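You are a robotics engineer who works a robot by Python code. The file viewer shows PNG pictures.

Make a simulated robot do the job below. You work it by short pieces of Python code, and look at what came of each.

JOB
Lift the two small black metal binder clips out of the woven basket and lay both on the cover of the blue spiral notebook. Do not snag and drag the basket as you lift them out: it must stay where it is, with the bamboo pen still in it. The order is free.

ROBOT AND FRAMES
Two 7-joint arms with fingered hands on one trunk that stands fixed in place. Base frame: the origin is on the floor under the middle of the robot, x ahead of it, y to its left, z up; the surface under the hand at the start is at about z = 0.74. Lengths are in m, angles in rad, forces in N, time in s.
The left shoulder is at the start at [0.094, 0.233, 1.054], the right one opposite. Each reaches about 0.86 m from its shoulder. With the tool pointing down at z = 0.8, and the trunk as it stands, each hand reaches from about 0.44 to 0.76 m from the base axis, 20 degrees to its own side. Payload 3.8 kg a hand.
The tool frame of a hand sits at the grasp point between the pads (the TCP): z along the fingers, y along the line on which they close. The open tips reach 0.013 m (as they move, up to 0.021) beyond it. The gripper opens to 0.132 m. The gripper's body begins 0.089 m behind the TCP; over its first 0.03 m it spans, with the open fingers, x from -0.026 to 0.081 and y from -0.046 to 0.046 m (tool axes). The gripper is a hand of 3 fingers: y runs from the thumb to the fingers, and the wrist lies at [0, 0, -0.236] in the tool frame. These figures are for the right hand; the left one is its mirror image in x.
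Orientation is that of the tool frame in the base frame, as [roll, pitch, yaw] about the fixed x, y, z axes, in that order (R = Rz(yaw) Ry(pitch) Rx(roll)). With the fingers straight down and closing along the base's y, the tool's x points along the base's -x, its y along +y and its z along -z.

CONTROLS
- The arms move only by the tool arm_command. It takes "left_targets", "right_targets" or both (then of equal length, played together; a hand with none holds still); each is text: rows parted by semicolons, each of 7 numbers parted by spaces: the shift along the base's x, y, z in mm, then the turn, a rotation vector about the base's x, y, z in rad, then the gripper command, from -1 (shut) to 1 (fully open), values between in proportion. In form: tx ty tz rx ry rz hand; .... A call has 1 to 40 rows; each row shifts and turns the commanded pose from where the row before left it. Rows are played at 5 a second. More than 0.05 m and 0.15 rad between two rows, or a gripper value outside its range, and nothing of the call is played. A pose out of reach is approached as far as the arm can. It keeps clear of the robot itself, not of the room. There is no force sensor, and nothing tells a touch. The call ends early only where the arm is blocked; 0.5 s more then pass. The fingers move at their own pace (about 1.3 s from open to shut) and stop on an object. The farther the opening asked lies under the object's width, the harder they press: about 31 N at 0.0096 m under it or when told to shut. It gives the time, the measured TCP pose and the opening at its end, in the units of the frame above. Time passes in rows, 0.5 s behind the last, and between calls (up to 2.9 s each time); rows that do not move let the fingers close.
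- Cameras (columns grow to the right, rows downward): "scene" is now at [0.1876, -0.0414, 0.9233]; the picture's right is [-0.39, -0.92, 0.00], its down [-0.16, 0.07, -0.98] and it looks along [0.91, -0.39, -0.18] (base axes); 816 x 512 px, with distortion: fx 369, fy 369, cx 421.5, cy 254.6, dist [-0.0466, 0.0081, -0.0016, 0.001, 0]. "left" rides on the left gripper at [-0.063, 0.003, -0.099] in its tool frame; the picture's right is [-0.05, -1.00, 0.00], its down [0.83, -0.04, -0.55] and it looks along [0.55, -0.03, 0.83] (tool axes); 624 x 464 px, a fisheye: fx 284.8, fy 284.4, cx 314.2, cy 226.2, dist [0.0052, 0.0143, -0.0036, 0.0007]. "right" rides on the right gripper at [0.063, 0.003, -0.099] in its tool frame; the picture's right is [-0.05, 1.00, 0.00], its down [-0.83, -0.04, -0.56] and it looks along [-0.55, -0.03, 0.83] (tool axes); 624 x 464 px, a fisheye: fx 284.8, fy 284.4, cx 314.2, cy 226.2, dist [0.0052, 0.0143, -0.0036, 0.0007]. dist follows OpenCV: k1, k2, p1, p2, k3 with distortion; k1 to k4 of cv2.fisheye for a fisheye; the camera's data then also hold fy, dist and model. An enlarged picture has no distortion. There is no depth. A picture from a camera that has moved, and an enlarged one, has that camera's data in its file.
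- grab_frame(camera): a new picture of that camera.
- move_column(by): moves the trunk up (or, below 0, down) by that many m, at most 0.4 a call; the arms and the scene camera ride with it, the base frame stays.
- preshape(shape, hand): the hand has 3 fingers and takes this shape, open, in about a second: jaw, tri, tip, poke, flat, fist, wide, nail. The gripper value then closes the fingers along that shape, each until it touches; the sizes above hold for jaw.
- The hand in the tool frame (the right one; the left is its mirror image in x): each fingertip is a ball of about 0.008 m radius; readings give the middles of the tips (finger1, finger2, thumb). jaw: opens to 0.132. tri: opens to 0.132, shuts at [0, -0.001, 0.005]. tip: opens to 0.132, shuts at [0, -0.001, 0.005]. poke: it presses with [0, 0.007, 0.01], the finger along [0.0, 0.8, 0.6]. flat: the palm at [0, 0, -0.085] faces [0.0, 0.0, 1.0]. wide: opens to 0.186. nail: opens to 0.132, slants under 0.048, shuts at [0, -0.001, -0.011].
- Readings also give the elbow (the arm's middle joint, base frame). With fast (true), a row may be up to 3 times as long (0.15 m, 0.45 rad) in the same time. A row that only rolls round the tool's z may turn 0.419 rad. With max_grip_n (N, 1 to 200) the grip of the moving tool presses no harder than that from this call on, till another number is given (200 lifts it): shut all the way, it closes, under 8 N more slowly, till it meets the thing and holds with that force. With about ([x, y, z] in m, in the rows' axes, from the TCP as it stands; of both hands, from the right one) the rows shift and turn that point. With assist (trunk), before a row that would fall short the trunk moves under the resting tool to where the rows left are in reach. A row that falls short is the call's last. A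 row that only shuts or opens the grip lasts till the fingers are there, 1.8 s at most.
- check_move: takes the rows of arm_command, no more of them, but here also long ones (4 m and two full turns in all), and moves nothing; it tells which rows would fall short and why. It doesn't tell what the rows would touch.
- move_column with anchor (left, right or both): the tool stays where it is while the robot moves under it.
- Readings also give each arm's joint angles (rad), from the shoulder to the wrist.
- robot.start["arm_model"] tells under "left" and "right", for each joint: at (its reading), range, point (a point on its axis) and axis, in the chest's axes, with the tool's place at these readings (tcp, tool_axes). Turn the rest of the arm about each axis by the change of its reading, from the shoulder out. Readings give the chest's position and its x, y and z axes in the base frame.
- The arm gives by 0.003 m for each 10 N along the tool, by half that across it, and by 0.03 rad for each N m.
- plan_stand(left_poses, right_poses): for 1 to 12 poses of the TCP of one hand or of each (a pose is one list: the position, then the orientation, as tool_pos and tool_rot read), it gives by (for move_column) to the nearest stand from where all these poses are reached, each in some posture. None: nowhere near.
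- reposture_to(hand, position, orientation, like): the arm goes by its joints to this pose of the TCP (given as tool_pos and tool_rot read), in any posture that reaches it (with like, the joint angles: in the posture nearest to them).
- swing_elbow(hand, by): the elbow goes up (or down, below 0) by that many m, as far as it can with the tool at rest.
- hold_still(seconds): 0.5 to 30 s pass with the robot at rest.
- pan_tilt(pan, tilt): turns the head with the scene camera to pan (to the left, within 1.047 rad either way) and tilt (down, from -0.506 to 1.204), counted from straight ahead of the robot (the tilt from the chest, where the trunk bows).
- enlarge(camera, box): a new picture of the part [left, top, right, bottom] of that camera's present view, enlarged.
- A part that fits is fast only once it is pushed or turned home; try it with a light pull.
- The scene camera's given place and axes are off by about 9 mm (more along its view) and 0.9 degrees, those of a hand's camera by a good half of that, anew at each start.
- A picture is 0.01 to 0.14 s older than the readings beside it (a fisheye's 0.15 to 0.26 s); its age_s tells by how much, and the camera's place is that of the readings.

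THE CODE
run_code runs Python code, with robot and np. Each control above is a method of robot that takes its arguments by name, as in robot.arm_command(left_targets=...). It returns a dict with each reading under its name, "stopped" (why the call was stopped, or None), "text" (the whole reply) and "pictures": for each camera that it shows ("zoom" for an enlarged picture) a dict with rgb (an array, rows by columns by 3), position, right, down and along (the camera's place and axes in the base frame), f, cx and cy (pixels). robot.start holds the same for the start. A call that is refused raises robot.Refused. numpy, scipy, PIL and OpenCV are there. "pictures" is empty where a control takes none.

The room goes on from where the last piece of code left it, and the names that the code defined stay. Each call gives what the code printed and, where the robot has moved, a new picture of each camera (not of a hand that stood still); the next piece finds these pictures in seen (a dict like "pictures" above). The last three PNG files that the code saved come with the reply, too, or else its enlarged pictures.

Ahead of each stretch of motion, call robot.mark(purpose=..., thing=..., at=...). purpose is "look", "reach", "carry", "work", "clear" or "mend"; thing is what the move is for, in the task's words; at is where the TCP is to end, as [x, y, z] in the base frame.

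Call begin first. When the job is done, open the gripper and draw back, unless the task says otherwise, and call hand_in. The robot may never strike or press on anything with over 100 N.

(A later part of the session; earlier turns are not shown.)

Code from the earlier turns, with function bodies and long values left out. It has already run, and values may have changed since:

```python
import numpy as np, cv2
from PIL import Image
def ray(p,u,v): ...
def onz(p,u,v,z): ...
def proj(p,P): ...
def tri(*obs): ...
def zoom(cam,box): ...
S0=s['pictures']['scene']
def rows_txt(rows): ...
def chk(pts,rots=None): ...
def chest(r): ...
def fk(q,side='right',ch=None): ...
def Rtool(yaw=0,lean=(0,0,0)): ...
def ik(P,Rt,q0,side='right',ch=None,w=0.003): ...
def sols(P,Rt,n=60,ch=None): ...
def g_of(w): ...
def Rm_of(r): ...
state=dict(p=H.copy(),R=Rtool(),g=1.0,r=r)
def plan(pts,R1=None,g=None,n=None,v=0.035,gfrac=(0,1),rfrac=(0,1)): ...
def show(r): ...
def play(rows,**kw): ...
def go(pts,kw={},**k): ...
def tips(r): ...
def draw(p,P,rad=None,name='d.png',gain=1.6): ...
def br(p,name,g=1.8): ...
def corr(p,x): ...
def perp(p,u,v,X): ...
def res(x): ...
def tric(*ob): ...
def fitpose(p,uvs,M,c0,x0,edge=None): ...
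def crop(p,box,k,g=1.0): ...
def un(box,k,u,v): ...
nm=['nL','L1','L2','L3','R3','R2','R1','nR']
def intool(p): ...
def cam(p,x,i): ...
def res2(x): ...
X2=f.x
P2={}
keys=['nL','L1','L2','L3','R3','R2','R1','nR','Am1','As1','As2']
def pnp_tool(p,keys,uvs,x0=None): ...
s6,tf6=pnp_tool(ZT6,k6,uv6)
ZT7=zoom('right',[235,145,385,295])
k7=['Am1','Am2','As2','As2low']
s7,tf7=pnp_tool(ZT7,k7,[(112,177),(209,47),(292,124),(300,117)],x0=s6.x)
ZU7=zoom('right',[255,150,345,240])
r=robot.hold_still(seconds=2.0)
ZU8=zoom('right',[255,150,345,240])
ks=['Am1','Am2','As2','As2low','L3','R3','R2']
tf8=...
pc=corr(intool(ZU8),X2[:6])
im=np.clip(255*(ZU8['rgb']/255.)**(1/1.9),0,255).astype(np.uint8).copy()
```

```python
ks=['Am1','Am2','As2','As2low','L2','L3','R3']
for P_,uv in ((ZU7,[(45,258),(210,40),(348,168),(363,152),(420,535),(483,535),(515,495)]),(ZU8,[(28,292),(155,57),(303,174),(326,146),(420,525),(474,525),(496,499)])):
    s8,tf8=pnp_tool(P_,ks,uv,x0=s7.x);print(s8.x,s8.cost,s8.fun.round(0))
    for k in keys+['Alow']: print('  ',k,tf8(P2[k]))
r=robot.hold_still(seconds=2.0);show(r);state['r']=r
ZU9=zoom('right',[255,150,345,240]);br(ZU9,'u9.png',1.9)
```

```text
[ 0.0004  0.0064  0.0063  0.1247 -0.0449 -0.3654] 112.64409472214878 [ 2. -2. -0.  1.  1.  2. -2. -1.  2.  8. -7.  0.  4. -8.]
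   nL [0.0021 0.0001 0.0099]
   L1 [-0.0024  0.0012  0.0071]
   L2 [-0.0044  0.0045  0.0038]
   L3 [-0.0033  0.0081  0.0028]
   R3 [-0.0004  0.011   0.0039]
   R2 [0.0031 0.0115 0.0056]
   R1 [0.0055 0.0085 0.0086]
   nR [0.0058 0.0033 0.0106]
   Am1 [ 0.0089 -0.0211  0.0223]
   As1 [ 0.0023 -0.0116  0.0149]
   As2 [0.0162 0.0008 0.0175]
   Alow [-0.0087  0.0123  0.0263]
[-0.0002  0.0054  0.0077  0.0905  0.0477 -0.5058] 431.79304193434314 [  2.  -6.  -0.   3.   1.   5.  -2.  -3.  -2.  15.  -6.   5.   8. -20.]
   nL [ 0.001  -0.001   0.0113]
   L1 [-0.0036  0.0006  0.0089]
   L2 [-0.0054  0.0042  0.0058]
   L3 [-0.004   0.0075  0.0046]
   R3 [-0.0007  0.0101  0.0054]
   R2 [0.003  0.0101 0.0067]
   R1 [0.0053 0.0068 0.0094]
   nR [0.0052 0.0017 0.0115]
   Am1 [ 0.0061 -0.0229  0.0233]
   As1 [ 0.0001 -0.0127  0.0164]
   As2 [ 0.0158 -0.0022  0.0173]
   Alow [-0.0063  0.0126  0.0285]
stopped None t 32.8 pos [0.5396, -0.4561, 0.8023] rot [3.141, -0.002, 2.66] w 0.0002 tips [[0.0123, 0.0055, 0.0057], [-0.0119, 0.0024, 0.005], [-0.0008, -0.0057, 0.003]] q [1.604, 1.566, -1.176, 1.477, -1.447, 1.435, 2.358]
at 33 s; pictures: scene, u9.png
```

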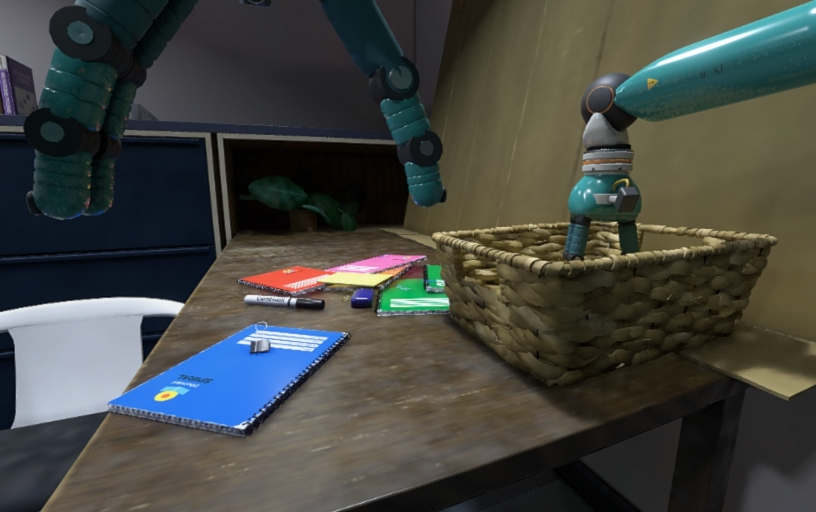

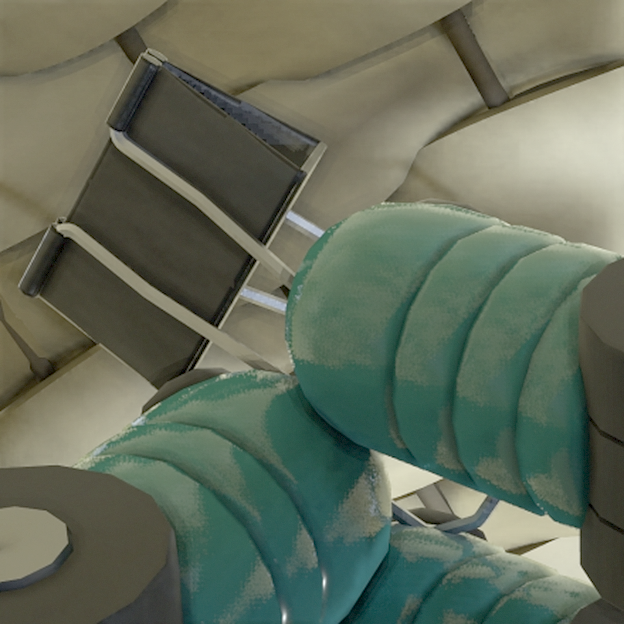

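```python
RpA=Rtool(np.radians(5))
robot.mark(purpose='carry',thing='second binder clip, to the blue notebook',at=[0.588,0.005,0.776])
rows,*_=plan([(0.545,-0.448,0.87),(0.56,-0.39,0.928),(0.587,-0.2,0.925),(0.592,-0.04,0.85),(0.588,0.005,0.795)],R1=RpA,v=0.028,rfrac=(0.2,0.9))
c=robot.check_move(right_targets=rows_txt(rows));print(len(rows),c['text'])
if 'every row' in c['text']:
    r=play(rows)
    ZU10=zoom('right',[255,150,345,240]);br(ZU10,'u10.png',1.5)
    ZS=zoom('scene',[150,290,310,400]);br(ZS,'s10.png',1.2)
```

```text
23 every row is in reach
right fingertips at the last pose, as now bent (base frame): [[0.575, 0.008, 0.79], [0.599, 0.008, 0.79], [0.588, -0.002, 0.792]]
stopped None t 37.7 pos [0.5858, 0.0052, 0.7967] rot [-3.14, 0.0, -3.058] w 0.0002 tips [[0.0123, 0.0055, 0.0057], [-0.0119, 0.0024, 0.005], [-0.0008, -0.0057, 0.003]] q [1.981, 0.541, -1.262, 1.187, -1.632, 1.576, 2.559]
cmd [0.588 0.005 0.795]
at 38 s; pictures: scene, right, u10.png, s10.png
```

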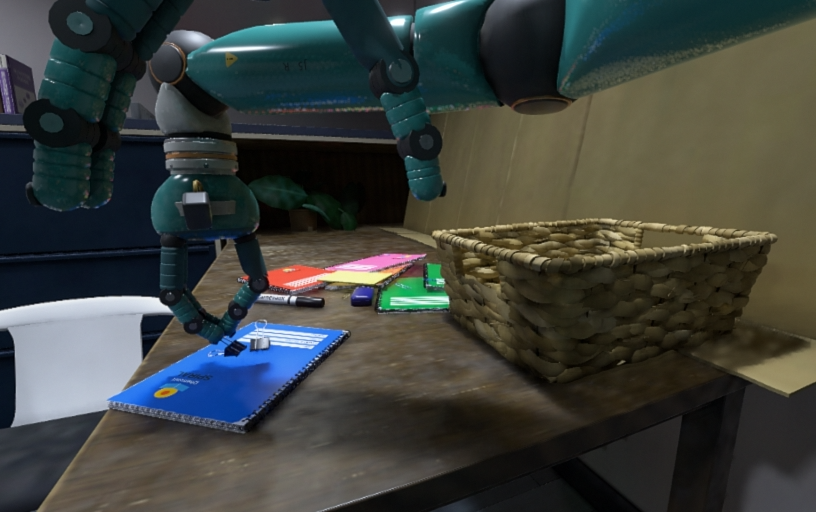

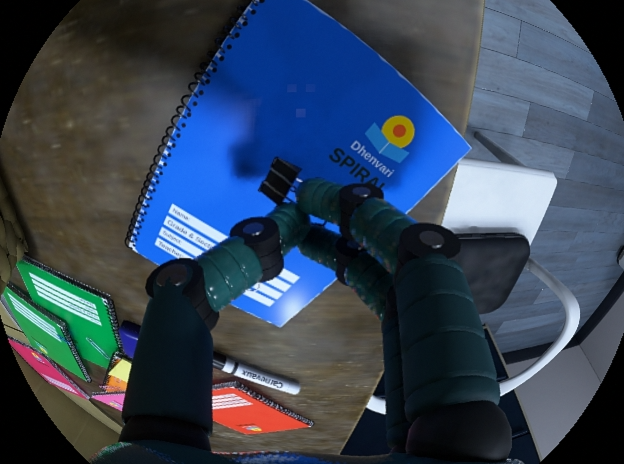

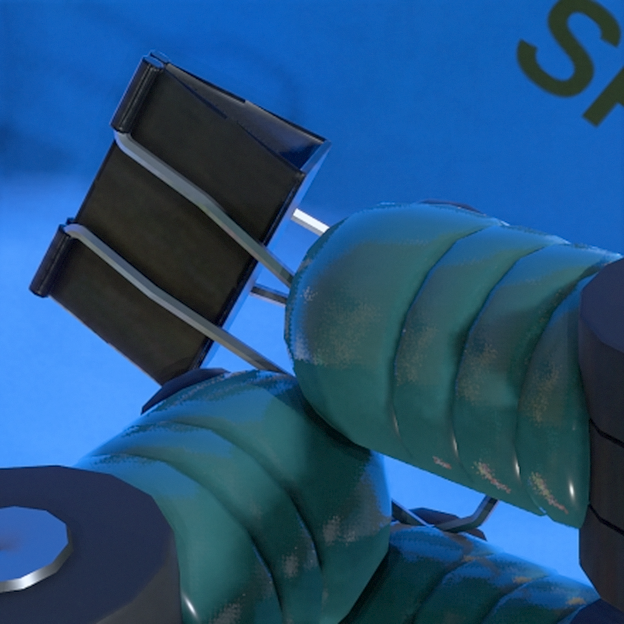

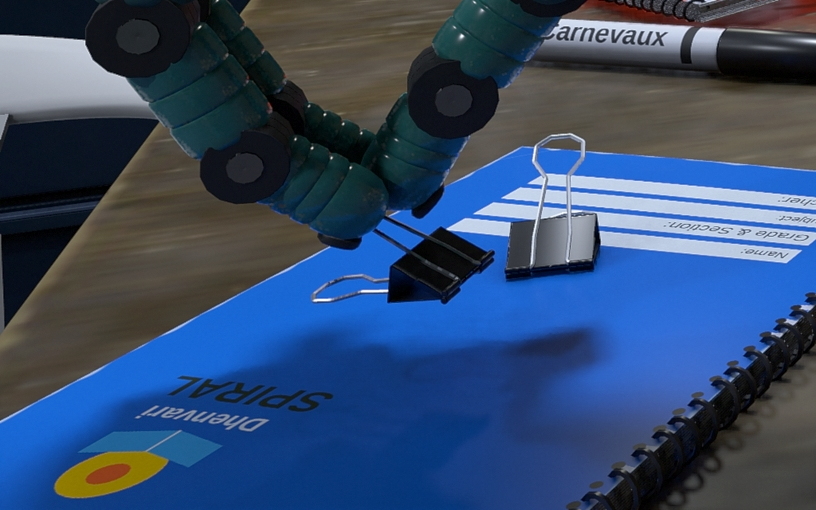

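```python
robot.mark(purpose='carry',thing='second binder clip, to the blue notebook',at=[0.588,0.005,0.776])
r=play([[0,0,dz,0,0,0,-1] for dz in (-7,-6,-4,-2)])
robot.mark(purpose='clear',thing='second binder clip',at=[0.588,0.005,0.776])
r=play([[0,0,0,0,0,0,g_of(0.032)]])
ZS=zoom('scene',[150,290,310,400]);br(ZS,'s11.png',1.2)
```

```text
stopped None t 38.8 pos [0.5857, 0.004, 0.7763] rot [3.141, 0.0, -3.058] w 0.0002 tips [[0.0126, 0.004, 0.0055], [-0.0119, 0.0024, 0.005], [-0.0008, -0.0057, 0.003]] q [1.953, 0.532, -1.276, 1.176, -1.649, 1.545, 2.552]
cmd [0.588 0.005 0.776]
stopped None t 40.1 pos [0.5856, 0.0039, 0.776] rot [3.141, 0.0, -3.058] w 0.0367 tips [[0.0117, 0.0285, 0.0045], [-0.0122, 0.0292, 0.0053], [0.0003, -0.0247, 0.0038]] q [1.953, 0.532, -1.276, 1.178, -1.649, 1.545, 2.552]
cmd [0.588 0.005 0.776]
at 40 s; pictures: scene, right, s11.png
```

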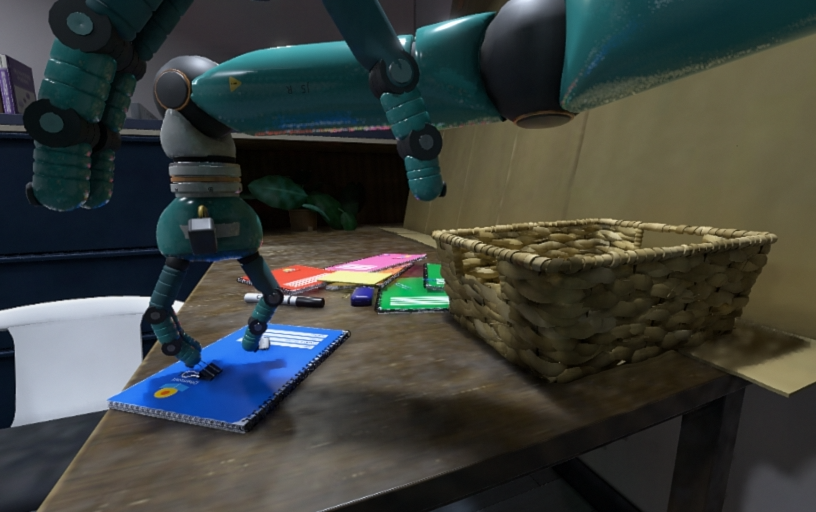

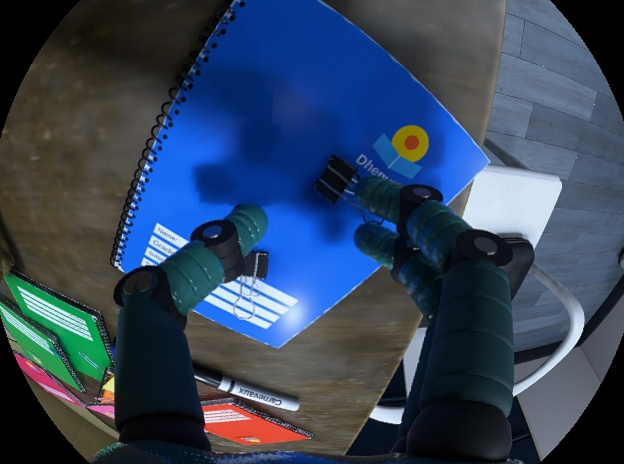

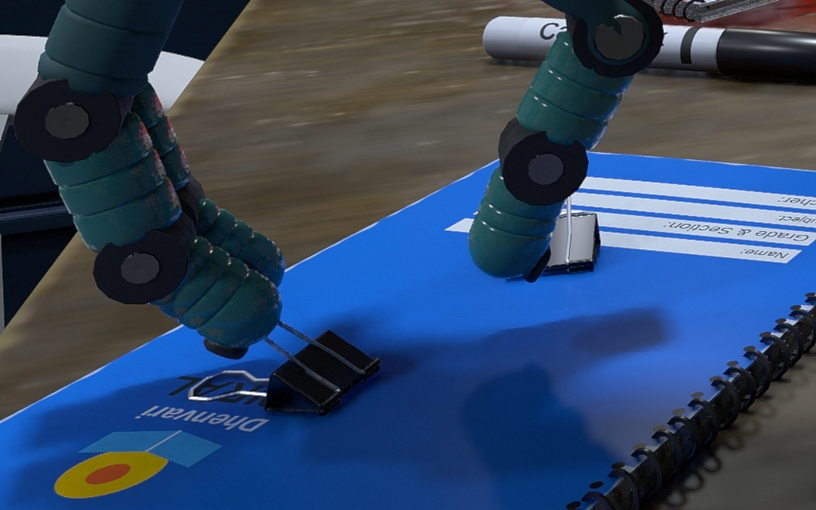

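```python
ZV=zoom('right',[305,145,425,265]);br(ZV,'v.png',1.7)
ZS2=zoom('scene',[155,330,235,390]);br(ZS2,'s12.png',1.6)
c=robot.check_move(right_targets='0 0 0 0 0 0 -0.5');print(c['text'])
```

```text
every row is in reach
right fingertips at the last pose, as now bent (base frame): [[0.573, 0.031, 0.771], [0.597, 0.034, 0.771], [0.59, -0.021, 0.772]]
at 40 s; pictures: scene, v.png, s12.png
```

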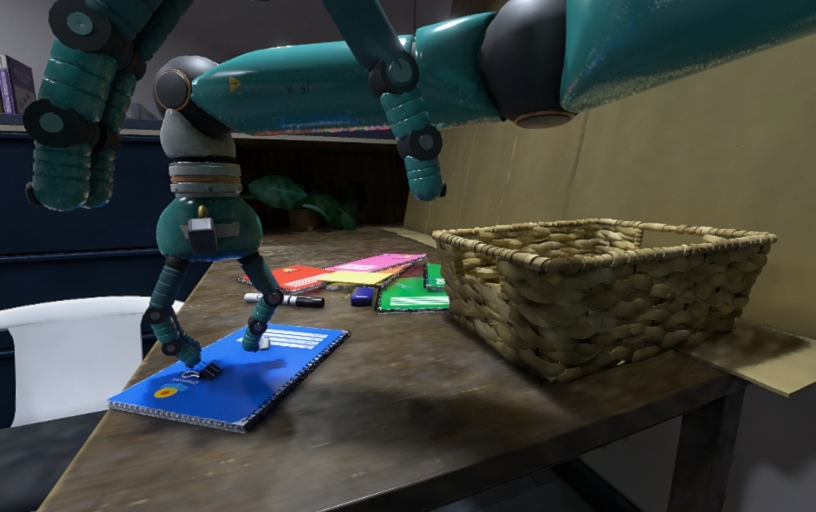

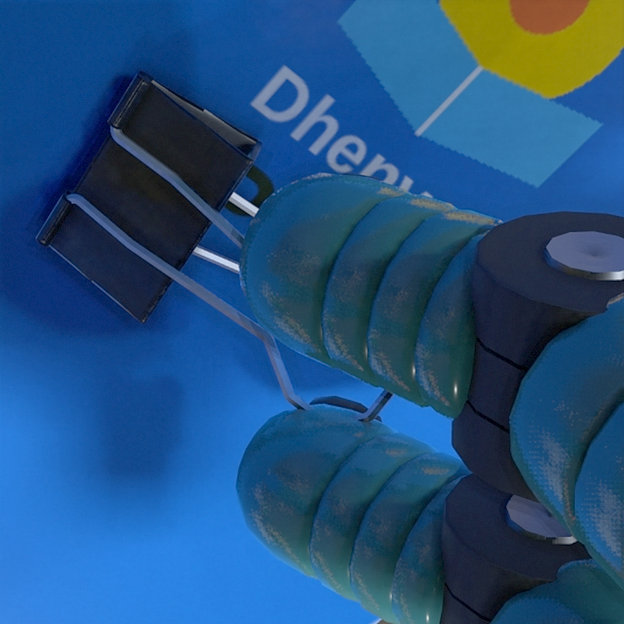

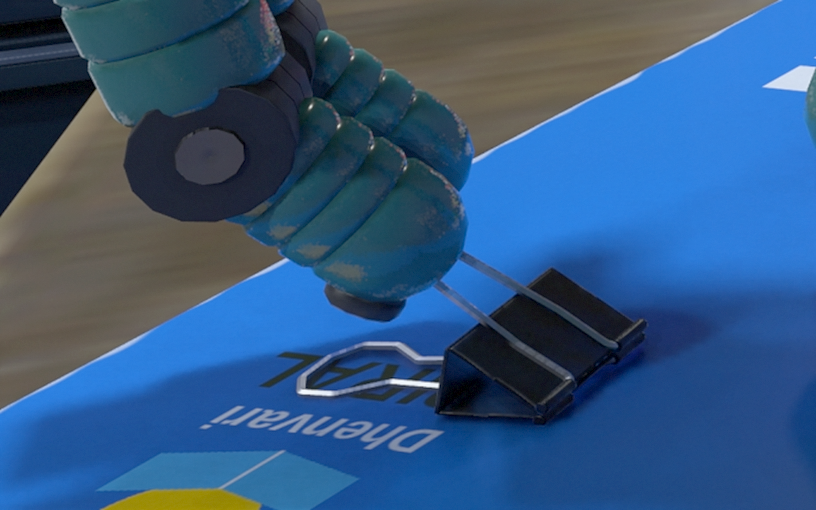

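```python
r=state['r'];Rm=Rm_of(r);tp=np.array(r['right_tool_pos'])
ks=['Am1','Am2','As1','As2','As2low','nL','L1']
uv=[(42,240),(143,76),(143,323),(253,161),(262,145),(268,337),(290,396)]
s9,tf9=pnp_tool(ZV,ks,uv,x0=s8.x+[0,0.025,0,0,0,0]);print(s9.x,s9.cost,s9.fun.round(0))
for k in keys+['Am2','As2low','Alow']: print('  ',k,tf9(P2[k]),tp+Rm@tf9(P2[k]))
F1=np.array([0.012,0.0288,0.005]);F2=np.array([-0.012,0.0288,0.005])
ax=np.array([0,np.cos(np.radians(35)),-np.sin(np.radians(35))])
def seg(A,B,n=12): return [A+(B-A)*t for t in np.linspace(0,1,n)]
K={k:tf9(v) for k,v in P2.items() if k[0]!='B'}
mid=lambda a,b,t:K[a]*(1-t)+K[b]*t
loop=np.array(sum([seg(K[a_],K[b_]) for a_,b_ in zip(nm[:-1],nm[1:])],[]))
stems=np.array(seg(mid('As1','As2',0.32),K['nL'])+seg(mid('As1','As2',0.68),K['nR']))
spine=np.array(seg(K['As2'],K['As2low'])+seg(K['As1'],K['As2']))
def dist(P,F):
    t=np.clip((P-F)@ax,0,0.024);return np.linalg.norm(P-F-t[:,None]*ax,axis=1).min()-0.0085
for dy,dz in [(0,0),(0,4),(0,8),(0,11),(2,4),(3,8),(4,11),(8,11),(14,11),(22,11),(22,0),(30,-10)]:
    d=np.array([0,dy,dz])/1000
    print(dy,dz,[round(dist(P,F+d)*1000,1) for P in (loop,stems,spine) for F in (F1,F2)])
```

```text
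[ 0.0012  0.0305  0.0042  0.0026 -0.056  -0.5311] 15.85142902647815 [-1.  2.  2.  0.  1.  2.  1. -1. -1. -3.  0.  1. -3. -1.]
   nL [0.0019 0.0245 0.0086] [0.5816 0.0281 0.7674]
   L1 [-0.0024  0.026   0.0056] [0.5858 0.03   0.7704]
   L2 [-0.0039  0.0292  0.002 ] [0.587  0.0333 0.774 ]
   L3 [-0.0023  0.0324  0.0006] [0.5851 0.0364 0.7754]
   R3 [0.0011 0.0349 0.0014] [0.5816 0.0386 0.7747]
   R2 [0.0047 0.035  0.003 ] [0.578  0.0384 0.7731]
   R1 [0.0066 0.032  0.0062] [0.5764 0.0352 0.7698]
   nR [0.0062 0.0271 0.0088] [0.5772 0.0304 0.7672]
   Am1 [0.0055 0.004  0.0233] [0.5798 0.0074 0.7527]
   As1 [0.0003 0.0135 0.0148] [0.5842 0.0174 0.7612]
   As2 [0.0162 0.0237 0.0158] [0.5675 0.0261 0.7602]
   Am2 [0.0213 0.0145 0.0246] [0.5632 0.0166 0.7514]
   As2low [0.0137 0.0257 0.0257] [0.5698 0.0284 0.7503]
   Alow [-0.0062  0.0401  0.0235] [0.5884 0.0444 0.7525]
0 0 [np.float64(-2.4), np.float64(-0.1), np.float64(-1.3), np.float64(6.5), np.float64(4.1), np.float64(13.5)]
0 4 [np.float64(-3.1), np.float64(1.3), np.float64(-2.7), np.float64(6.1), np.float64(0.9), np.float64(12.0)]
0 8 [np.float64(-1.9), np.float64(3.4), np.float64(-2.5), np.float64(6.8), np.float64(-1.3), np.float64(11.2)]
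0 11 [np.float64(-0.3), np.float64(5.3), np.float64(-1.4), np.float64(7.9), np.float64(-2.2), np.float64(11.2)]
2 4 [np.float64(-2.9), np.float64(2.0), np.float64(-1.6), np.float64(6.8), np.float64(2.2), np.float64(13.5)]
3 8 [np.float64(-0.8), np.float64(4.7), np.float64(-0.2), np.float64(7.9), np.float64(1.1), np.float64(13.6)]
4 11 [np.float64(1.6), np.float64(7.2), np.float64(1.8), np.float64(9.4), np.float64(1.1), np.float64(14.4)]
8 11 [np.float64(3.6), np.float64(9.1), np.float64(4.9), np.float64(11.5), np.float64(4.8), np.float64(17.8)]
14 11 [np.float64(7.1), np.float64(12.4), np.float64(9.7), np.float64(15.7), np.float64(10.5), np.float64(22.8)]
22 11 [np.float64(13.2), np.float64(16.8), np.float64(17.0), np.float64(22.2), np.float64(18.2), np.float64(28.7)]
22 0 [np.float64(9.0), np.float64(12.4), np.float64(16.2), np.float64(21.5), np.float64(21.0), np.float64(30.9)]
30 -10 [np.float64(17.6), np.float64(19.5), np.float64(26.6), np.float64(30.6), np.float64(32.5), np.float64(40.8)]
at 40 s; pictures: none, as the robot has not moved
```

```python
g=state['g']
robot.mark(purpose='mend',thing='second binder clip, its loop caught between two fingers',at=[0.587,0.015,0.7635])
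r=play([[0,0.5,-3,0,0,0,g],[-0.1,1.5,-3.5,0,0,0,g],[-0.2,2,-3.5,0,0,0,g],[-0.2,2.5,-2.5,0,0,0,g],[-0.3,3.5,0,0,0,0,g]])
ZV2=zoom('right',[305,145,425,265]);br(ZV2,'v.png',1.7)
ZS3=zoom('scene',[145,335,235,400]);br(ZS3,'s12.png',1.6)
```

```text
stopped None t 41.6 pos [0.5868, 0.0136, 0.7634] rot [3.141, 0.0, -3.058] w 0.0307 tips [[0.0122, 0.0237, 0.006], [-0.0111, 0.0234, 0.0051], [0.0003, -0.0247, 0.0038]] q [1.943, 0.496, -1.285, 1.141, -1.663, 1.525, 2.55]
cmd [0.5872 0.015  0.7635]
at 42 s; pictures: scene, right, v.png, s12.png
```

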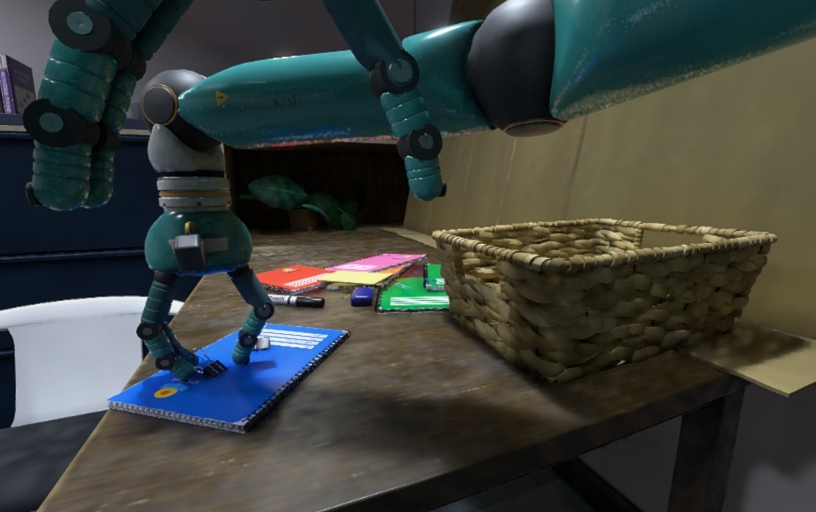

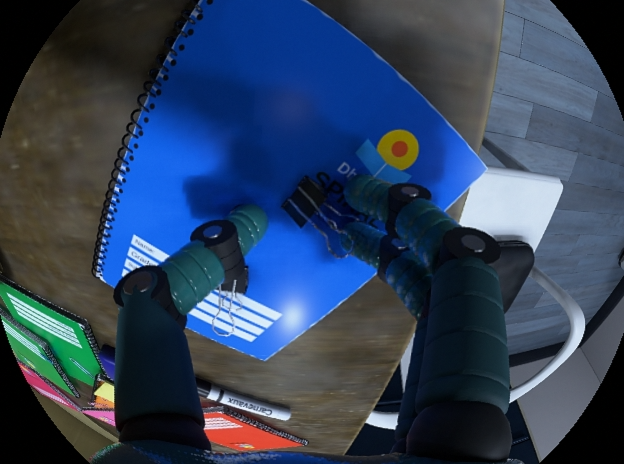

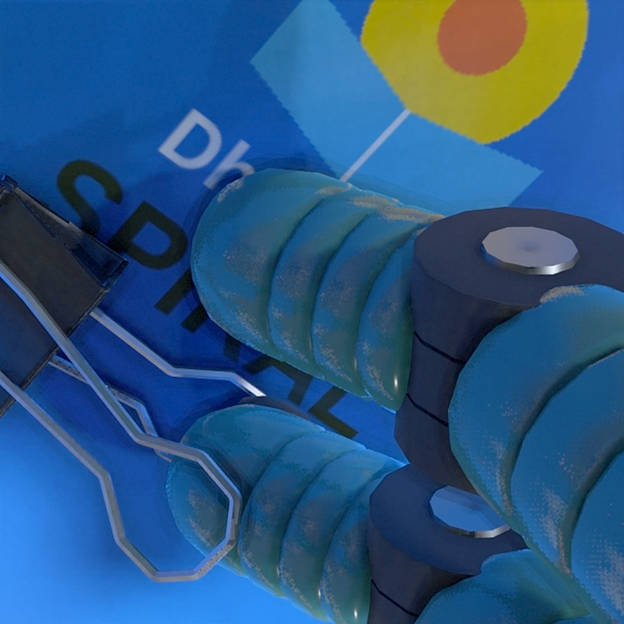

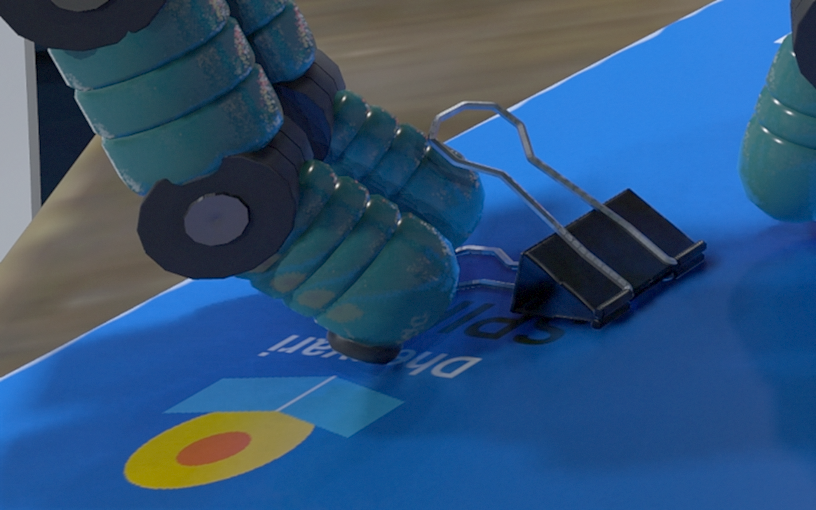

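```python
END=np.array([0.565,-0.18,0.95])
robot.mark(purpose='clear',thing='second binder clip',at=END.tolist())
r=play([[0,0,0,0,0,0,g_of(0.072)]],max_grip_n=200)
p0=state['p'].copy()
rows,*_=plan([p0+[0,0,0.05],(0.585,-0.04,0.885),END],R1=Rtool(0),g=1.0,v=0.035,gfrac=(0.15,0.7),rfrac=(0.2,1))
c=robot.check_move(right_targets=rows_txt(rows));print(len(rows),c['text'])
if 'every row' in c['text']: r=play(rows)
```

```text
stopped None t 42.6 pos [0.5869, 0.0135, 0.7635] rot [3.141, 0.0, -3.058] w 0.0723 tips [[0.0123, 0.0425, 0.0057], [-0.0119, 0.0448, 0.0056], [0.0007, -0.0451, 0.0039]] q [1.944, 0.496, -1.286, 1.141, -1.663, 1.525, 2.55]
cmd [0.5872 0.015  0.7635]
10 every row is in reach
right fingertips at the last pose, as now bent (base frame): [[0.553, -0.138, 0.944], [0.577, -0.135, 0.944], [0.565, -0.226, 0.946]]
stopped None t 45.1 pos [0.5652, -0.1817, 0.9485] rot [-3.141, -0.004, -3.136] w 0.1317 tips [[0.0124, 0.0741, 0.0049], [-0.0118, 0.0737, 0.0046], [0.0007, -0.0746, 0.0039]] q [2.07, 1.082, -1.152, 1.508, -1.412, 1.792, 2.491]
cmd [ 0.565 -0.18   0.95 ]
at 45 s; pictures: scene, right
```

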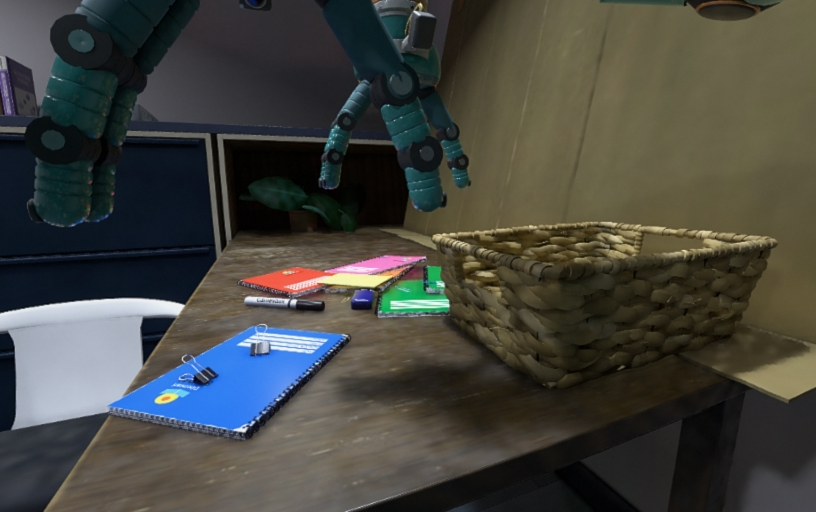

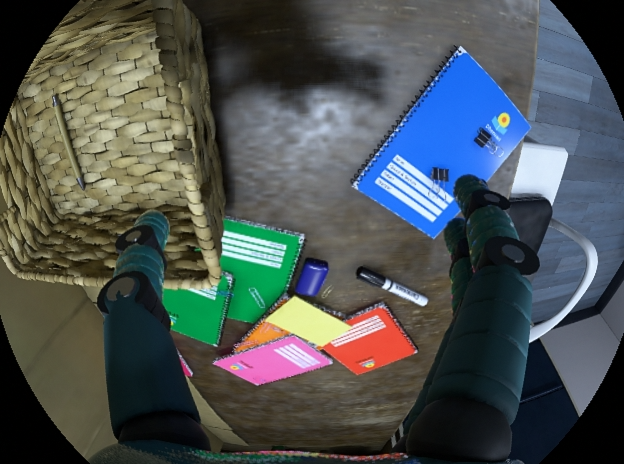

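```python
RE=corr(seen['right'],X2[:6]);SE=seen['scene']
print('pen ends',onz(RE,56,96,0.761),onz(RE,84,189,0.761),'start: x 0.476..0.612, y -0.502')
for n,(u0,u1,z_) in dict(bottom=((549,380),(549,386),0.74),rimL=((553,262),(553,268),0.862),rimR=((773,236),(773,242),0.866),nb_b=((245,425),(245,434),0.747)).items():
    print(n,onz(S0,*u0,z_),onz(SE,*u1,z_))
print('nb corners',[onz(RE,*uv,0.748) for uv in [(461,46),(530,127),(433,238),(353,187)]])
ZE=zoom('right',[400,90,540,230]);ZE2=zoom('scene',[100,300,360,450])
# start picture warped to the present head pose at the basket's depth
pts=np.array([[0.431,-0.2711,0.8594],[0.4207,-0.6091,0.8682],[0.6875,-0.2753,0.8606]])
print(proj(S0,pts),proj(SE,pts))
```

```text
pen ends [ 0.4771 -0.4981  0.761 ] [ 0.6119 -0.5012  0.761 ] start: x 0.476..0.612, y -0.502
bottom [ 0.4413 -0.2845  0.74  ] [ 0.4442 -0.2871  0.74  ]
rimL [ 0.4252 -0.264   0.862 ] [ 0.4362 -0.2739  0.862 ]
rimR [ 0.4261 -0.6282  0.866 ] [ 0.4277 -0.6324  0.866 ]
nb_b [ 0.4678 -0.0146  0.747 ] [ 0.4695 -0.0139  0.747 ]
nb corners [array([ 0.479, -0.017,  0.748]), array([0.5627, 0.0977, 0.748 ]), array([ 0.728 , -0.0199,  0.748 ]), array([ 0.6468, -0.1352,  0.748 ])]
[[554.3995 263.0861]
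 [770.6899 235.4899]
 [434.3424 230.8479]] [[554.5952 272.3797]
 [770.6147 242.0884]
 [434.559  236.262 ]]
at 45 s; pictures: 098_zoom.png, 099_zoom.png
```

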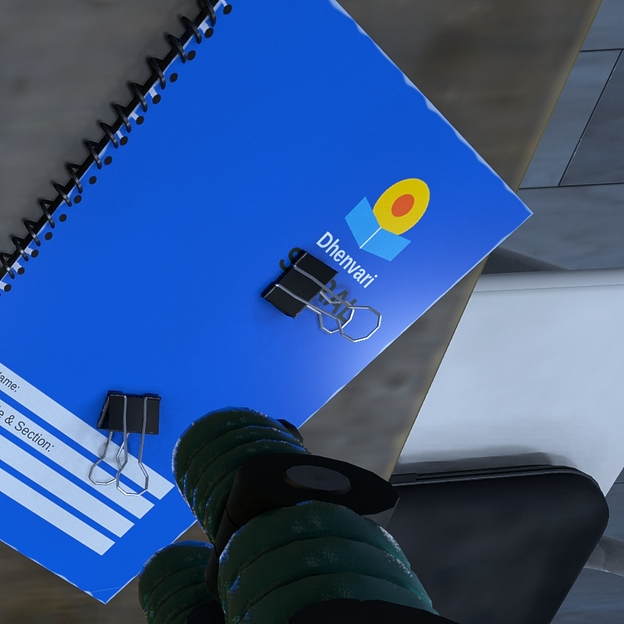

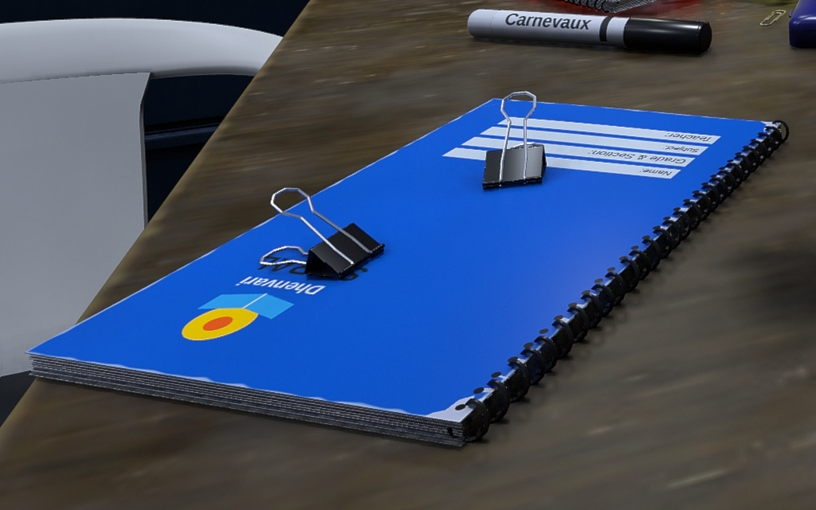

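Request:
hand_in()

```text
Handed in.
```

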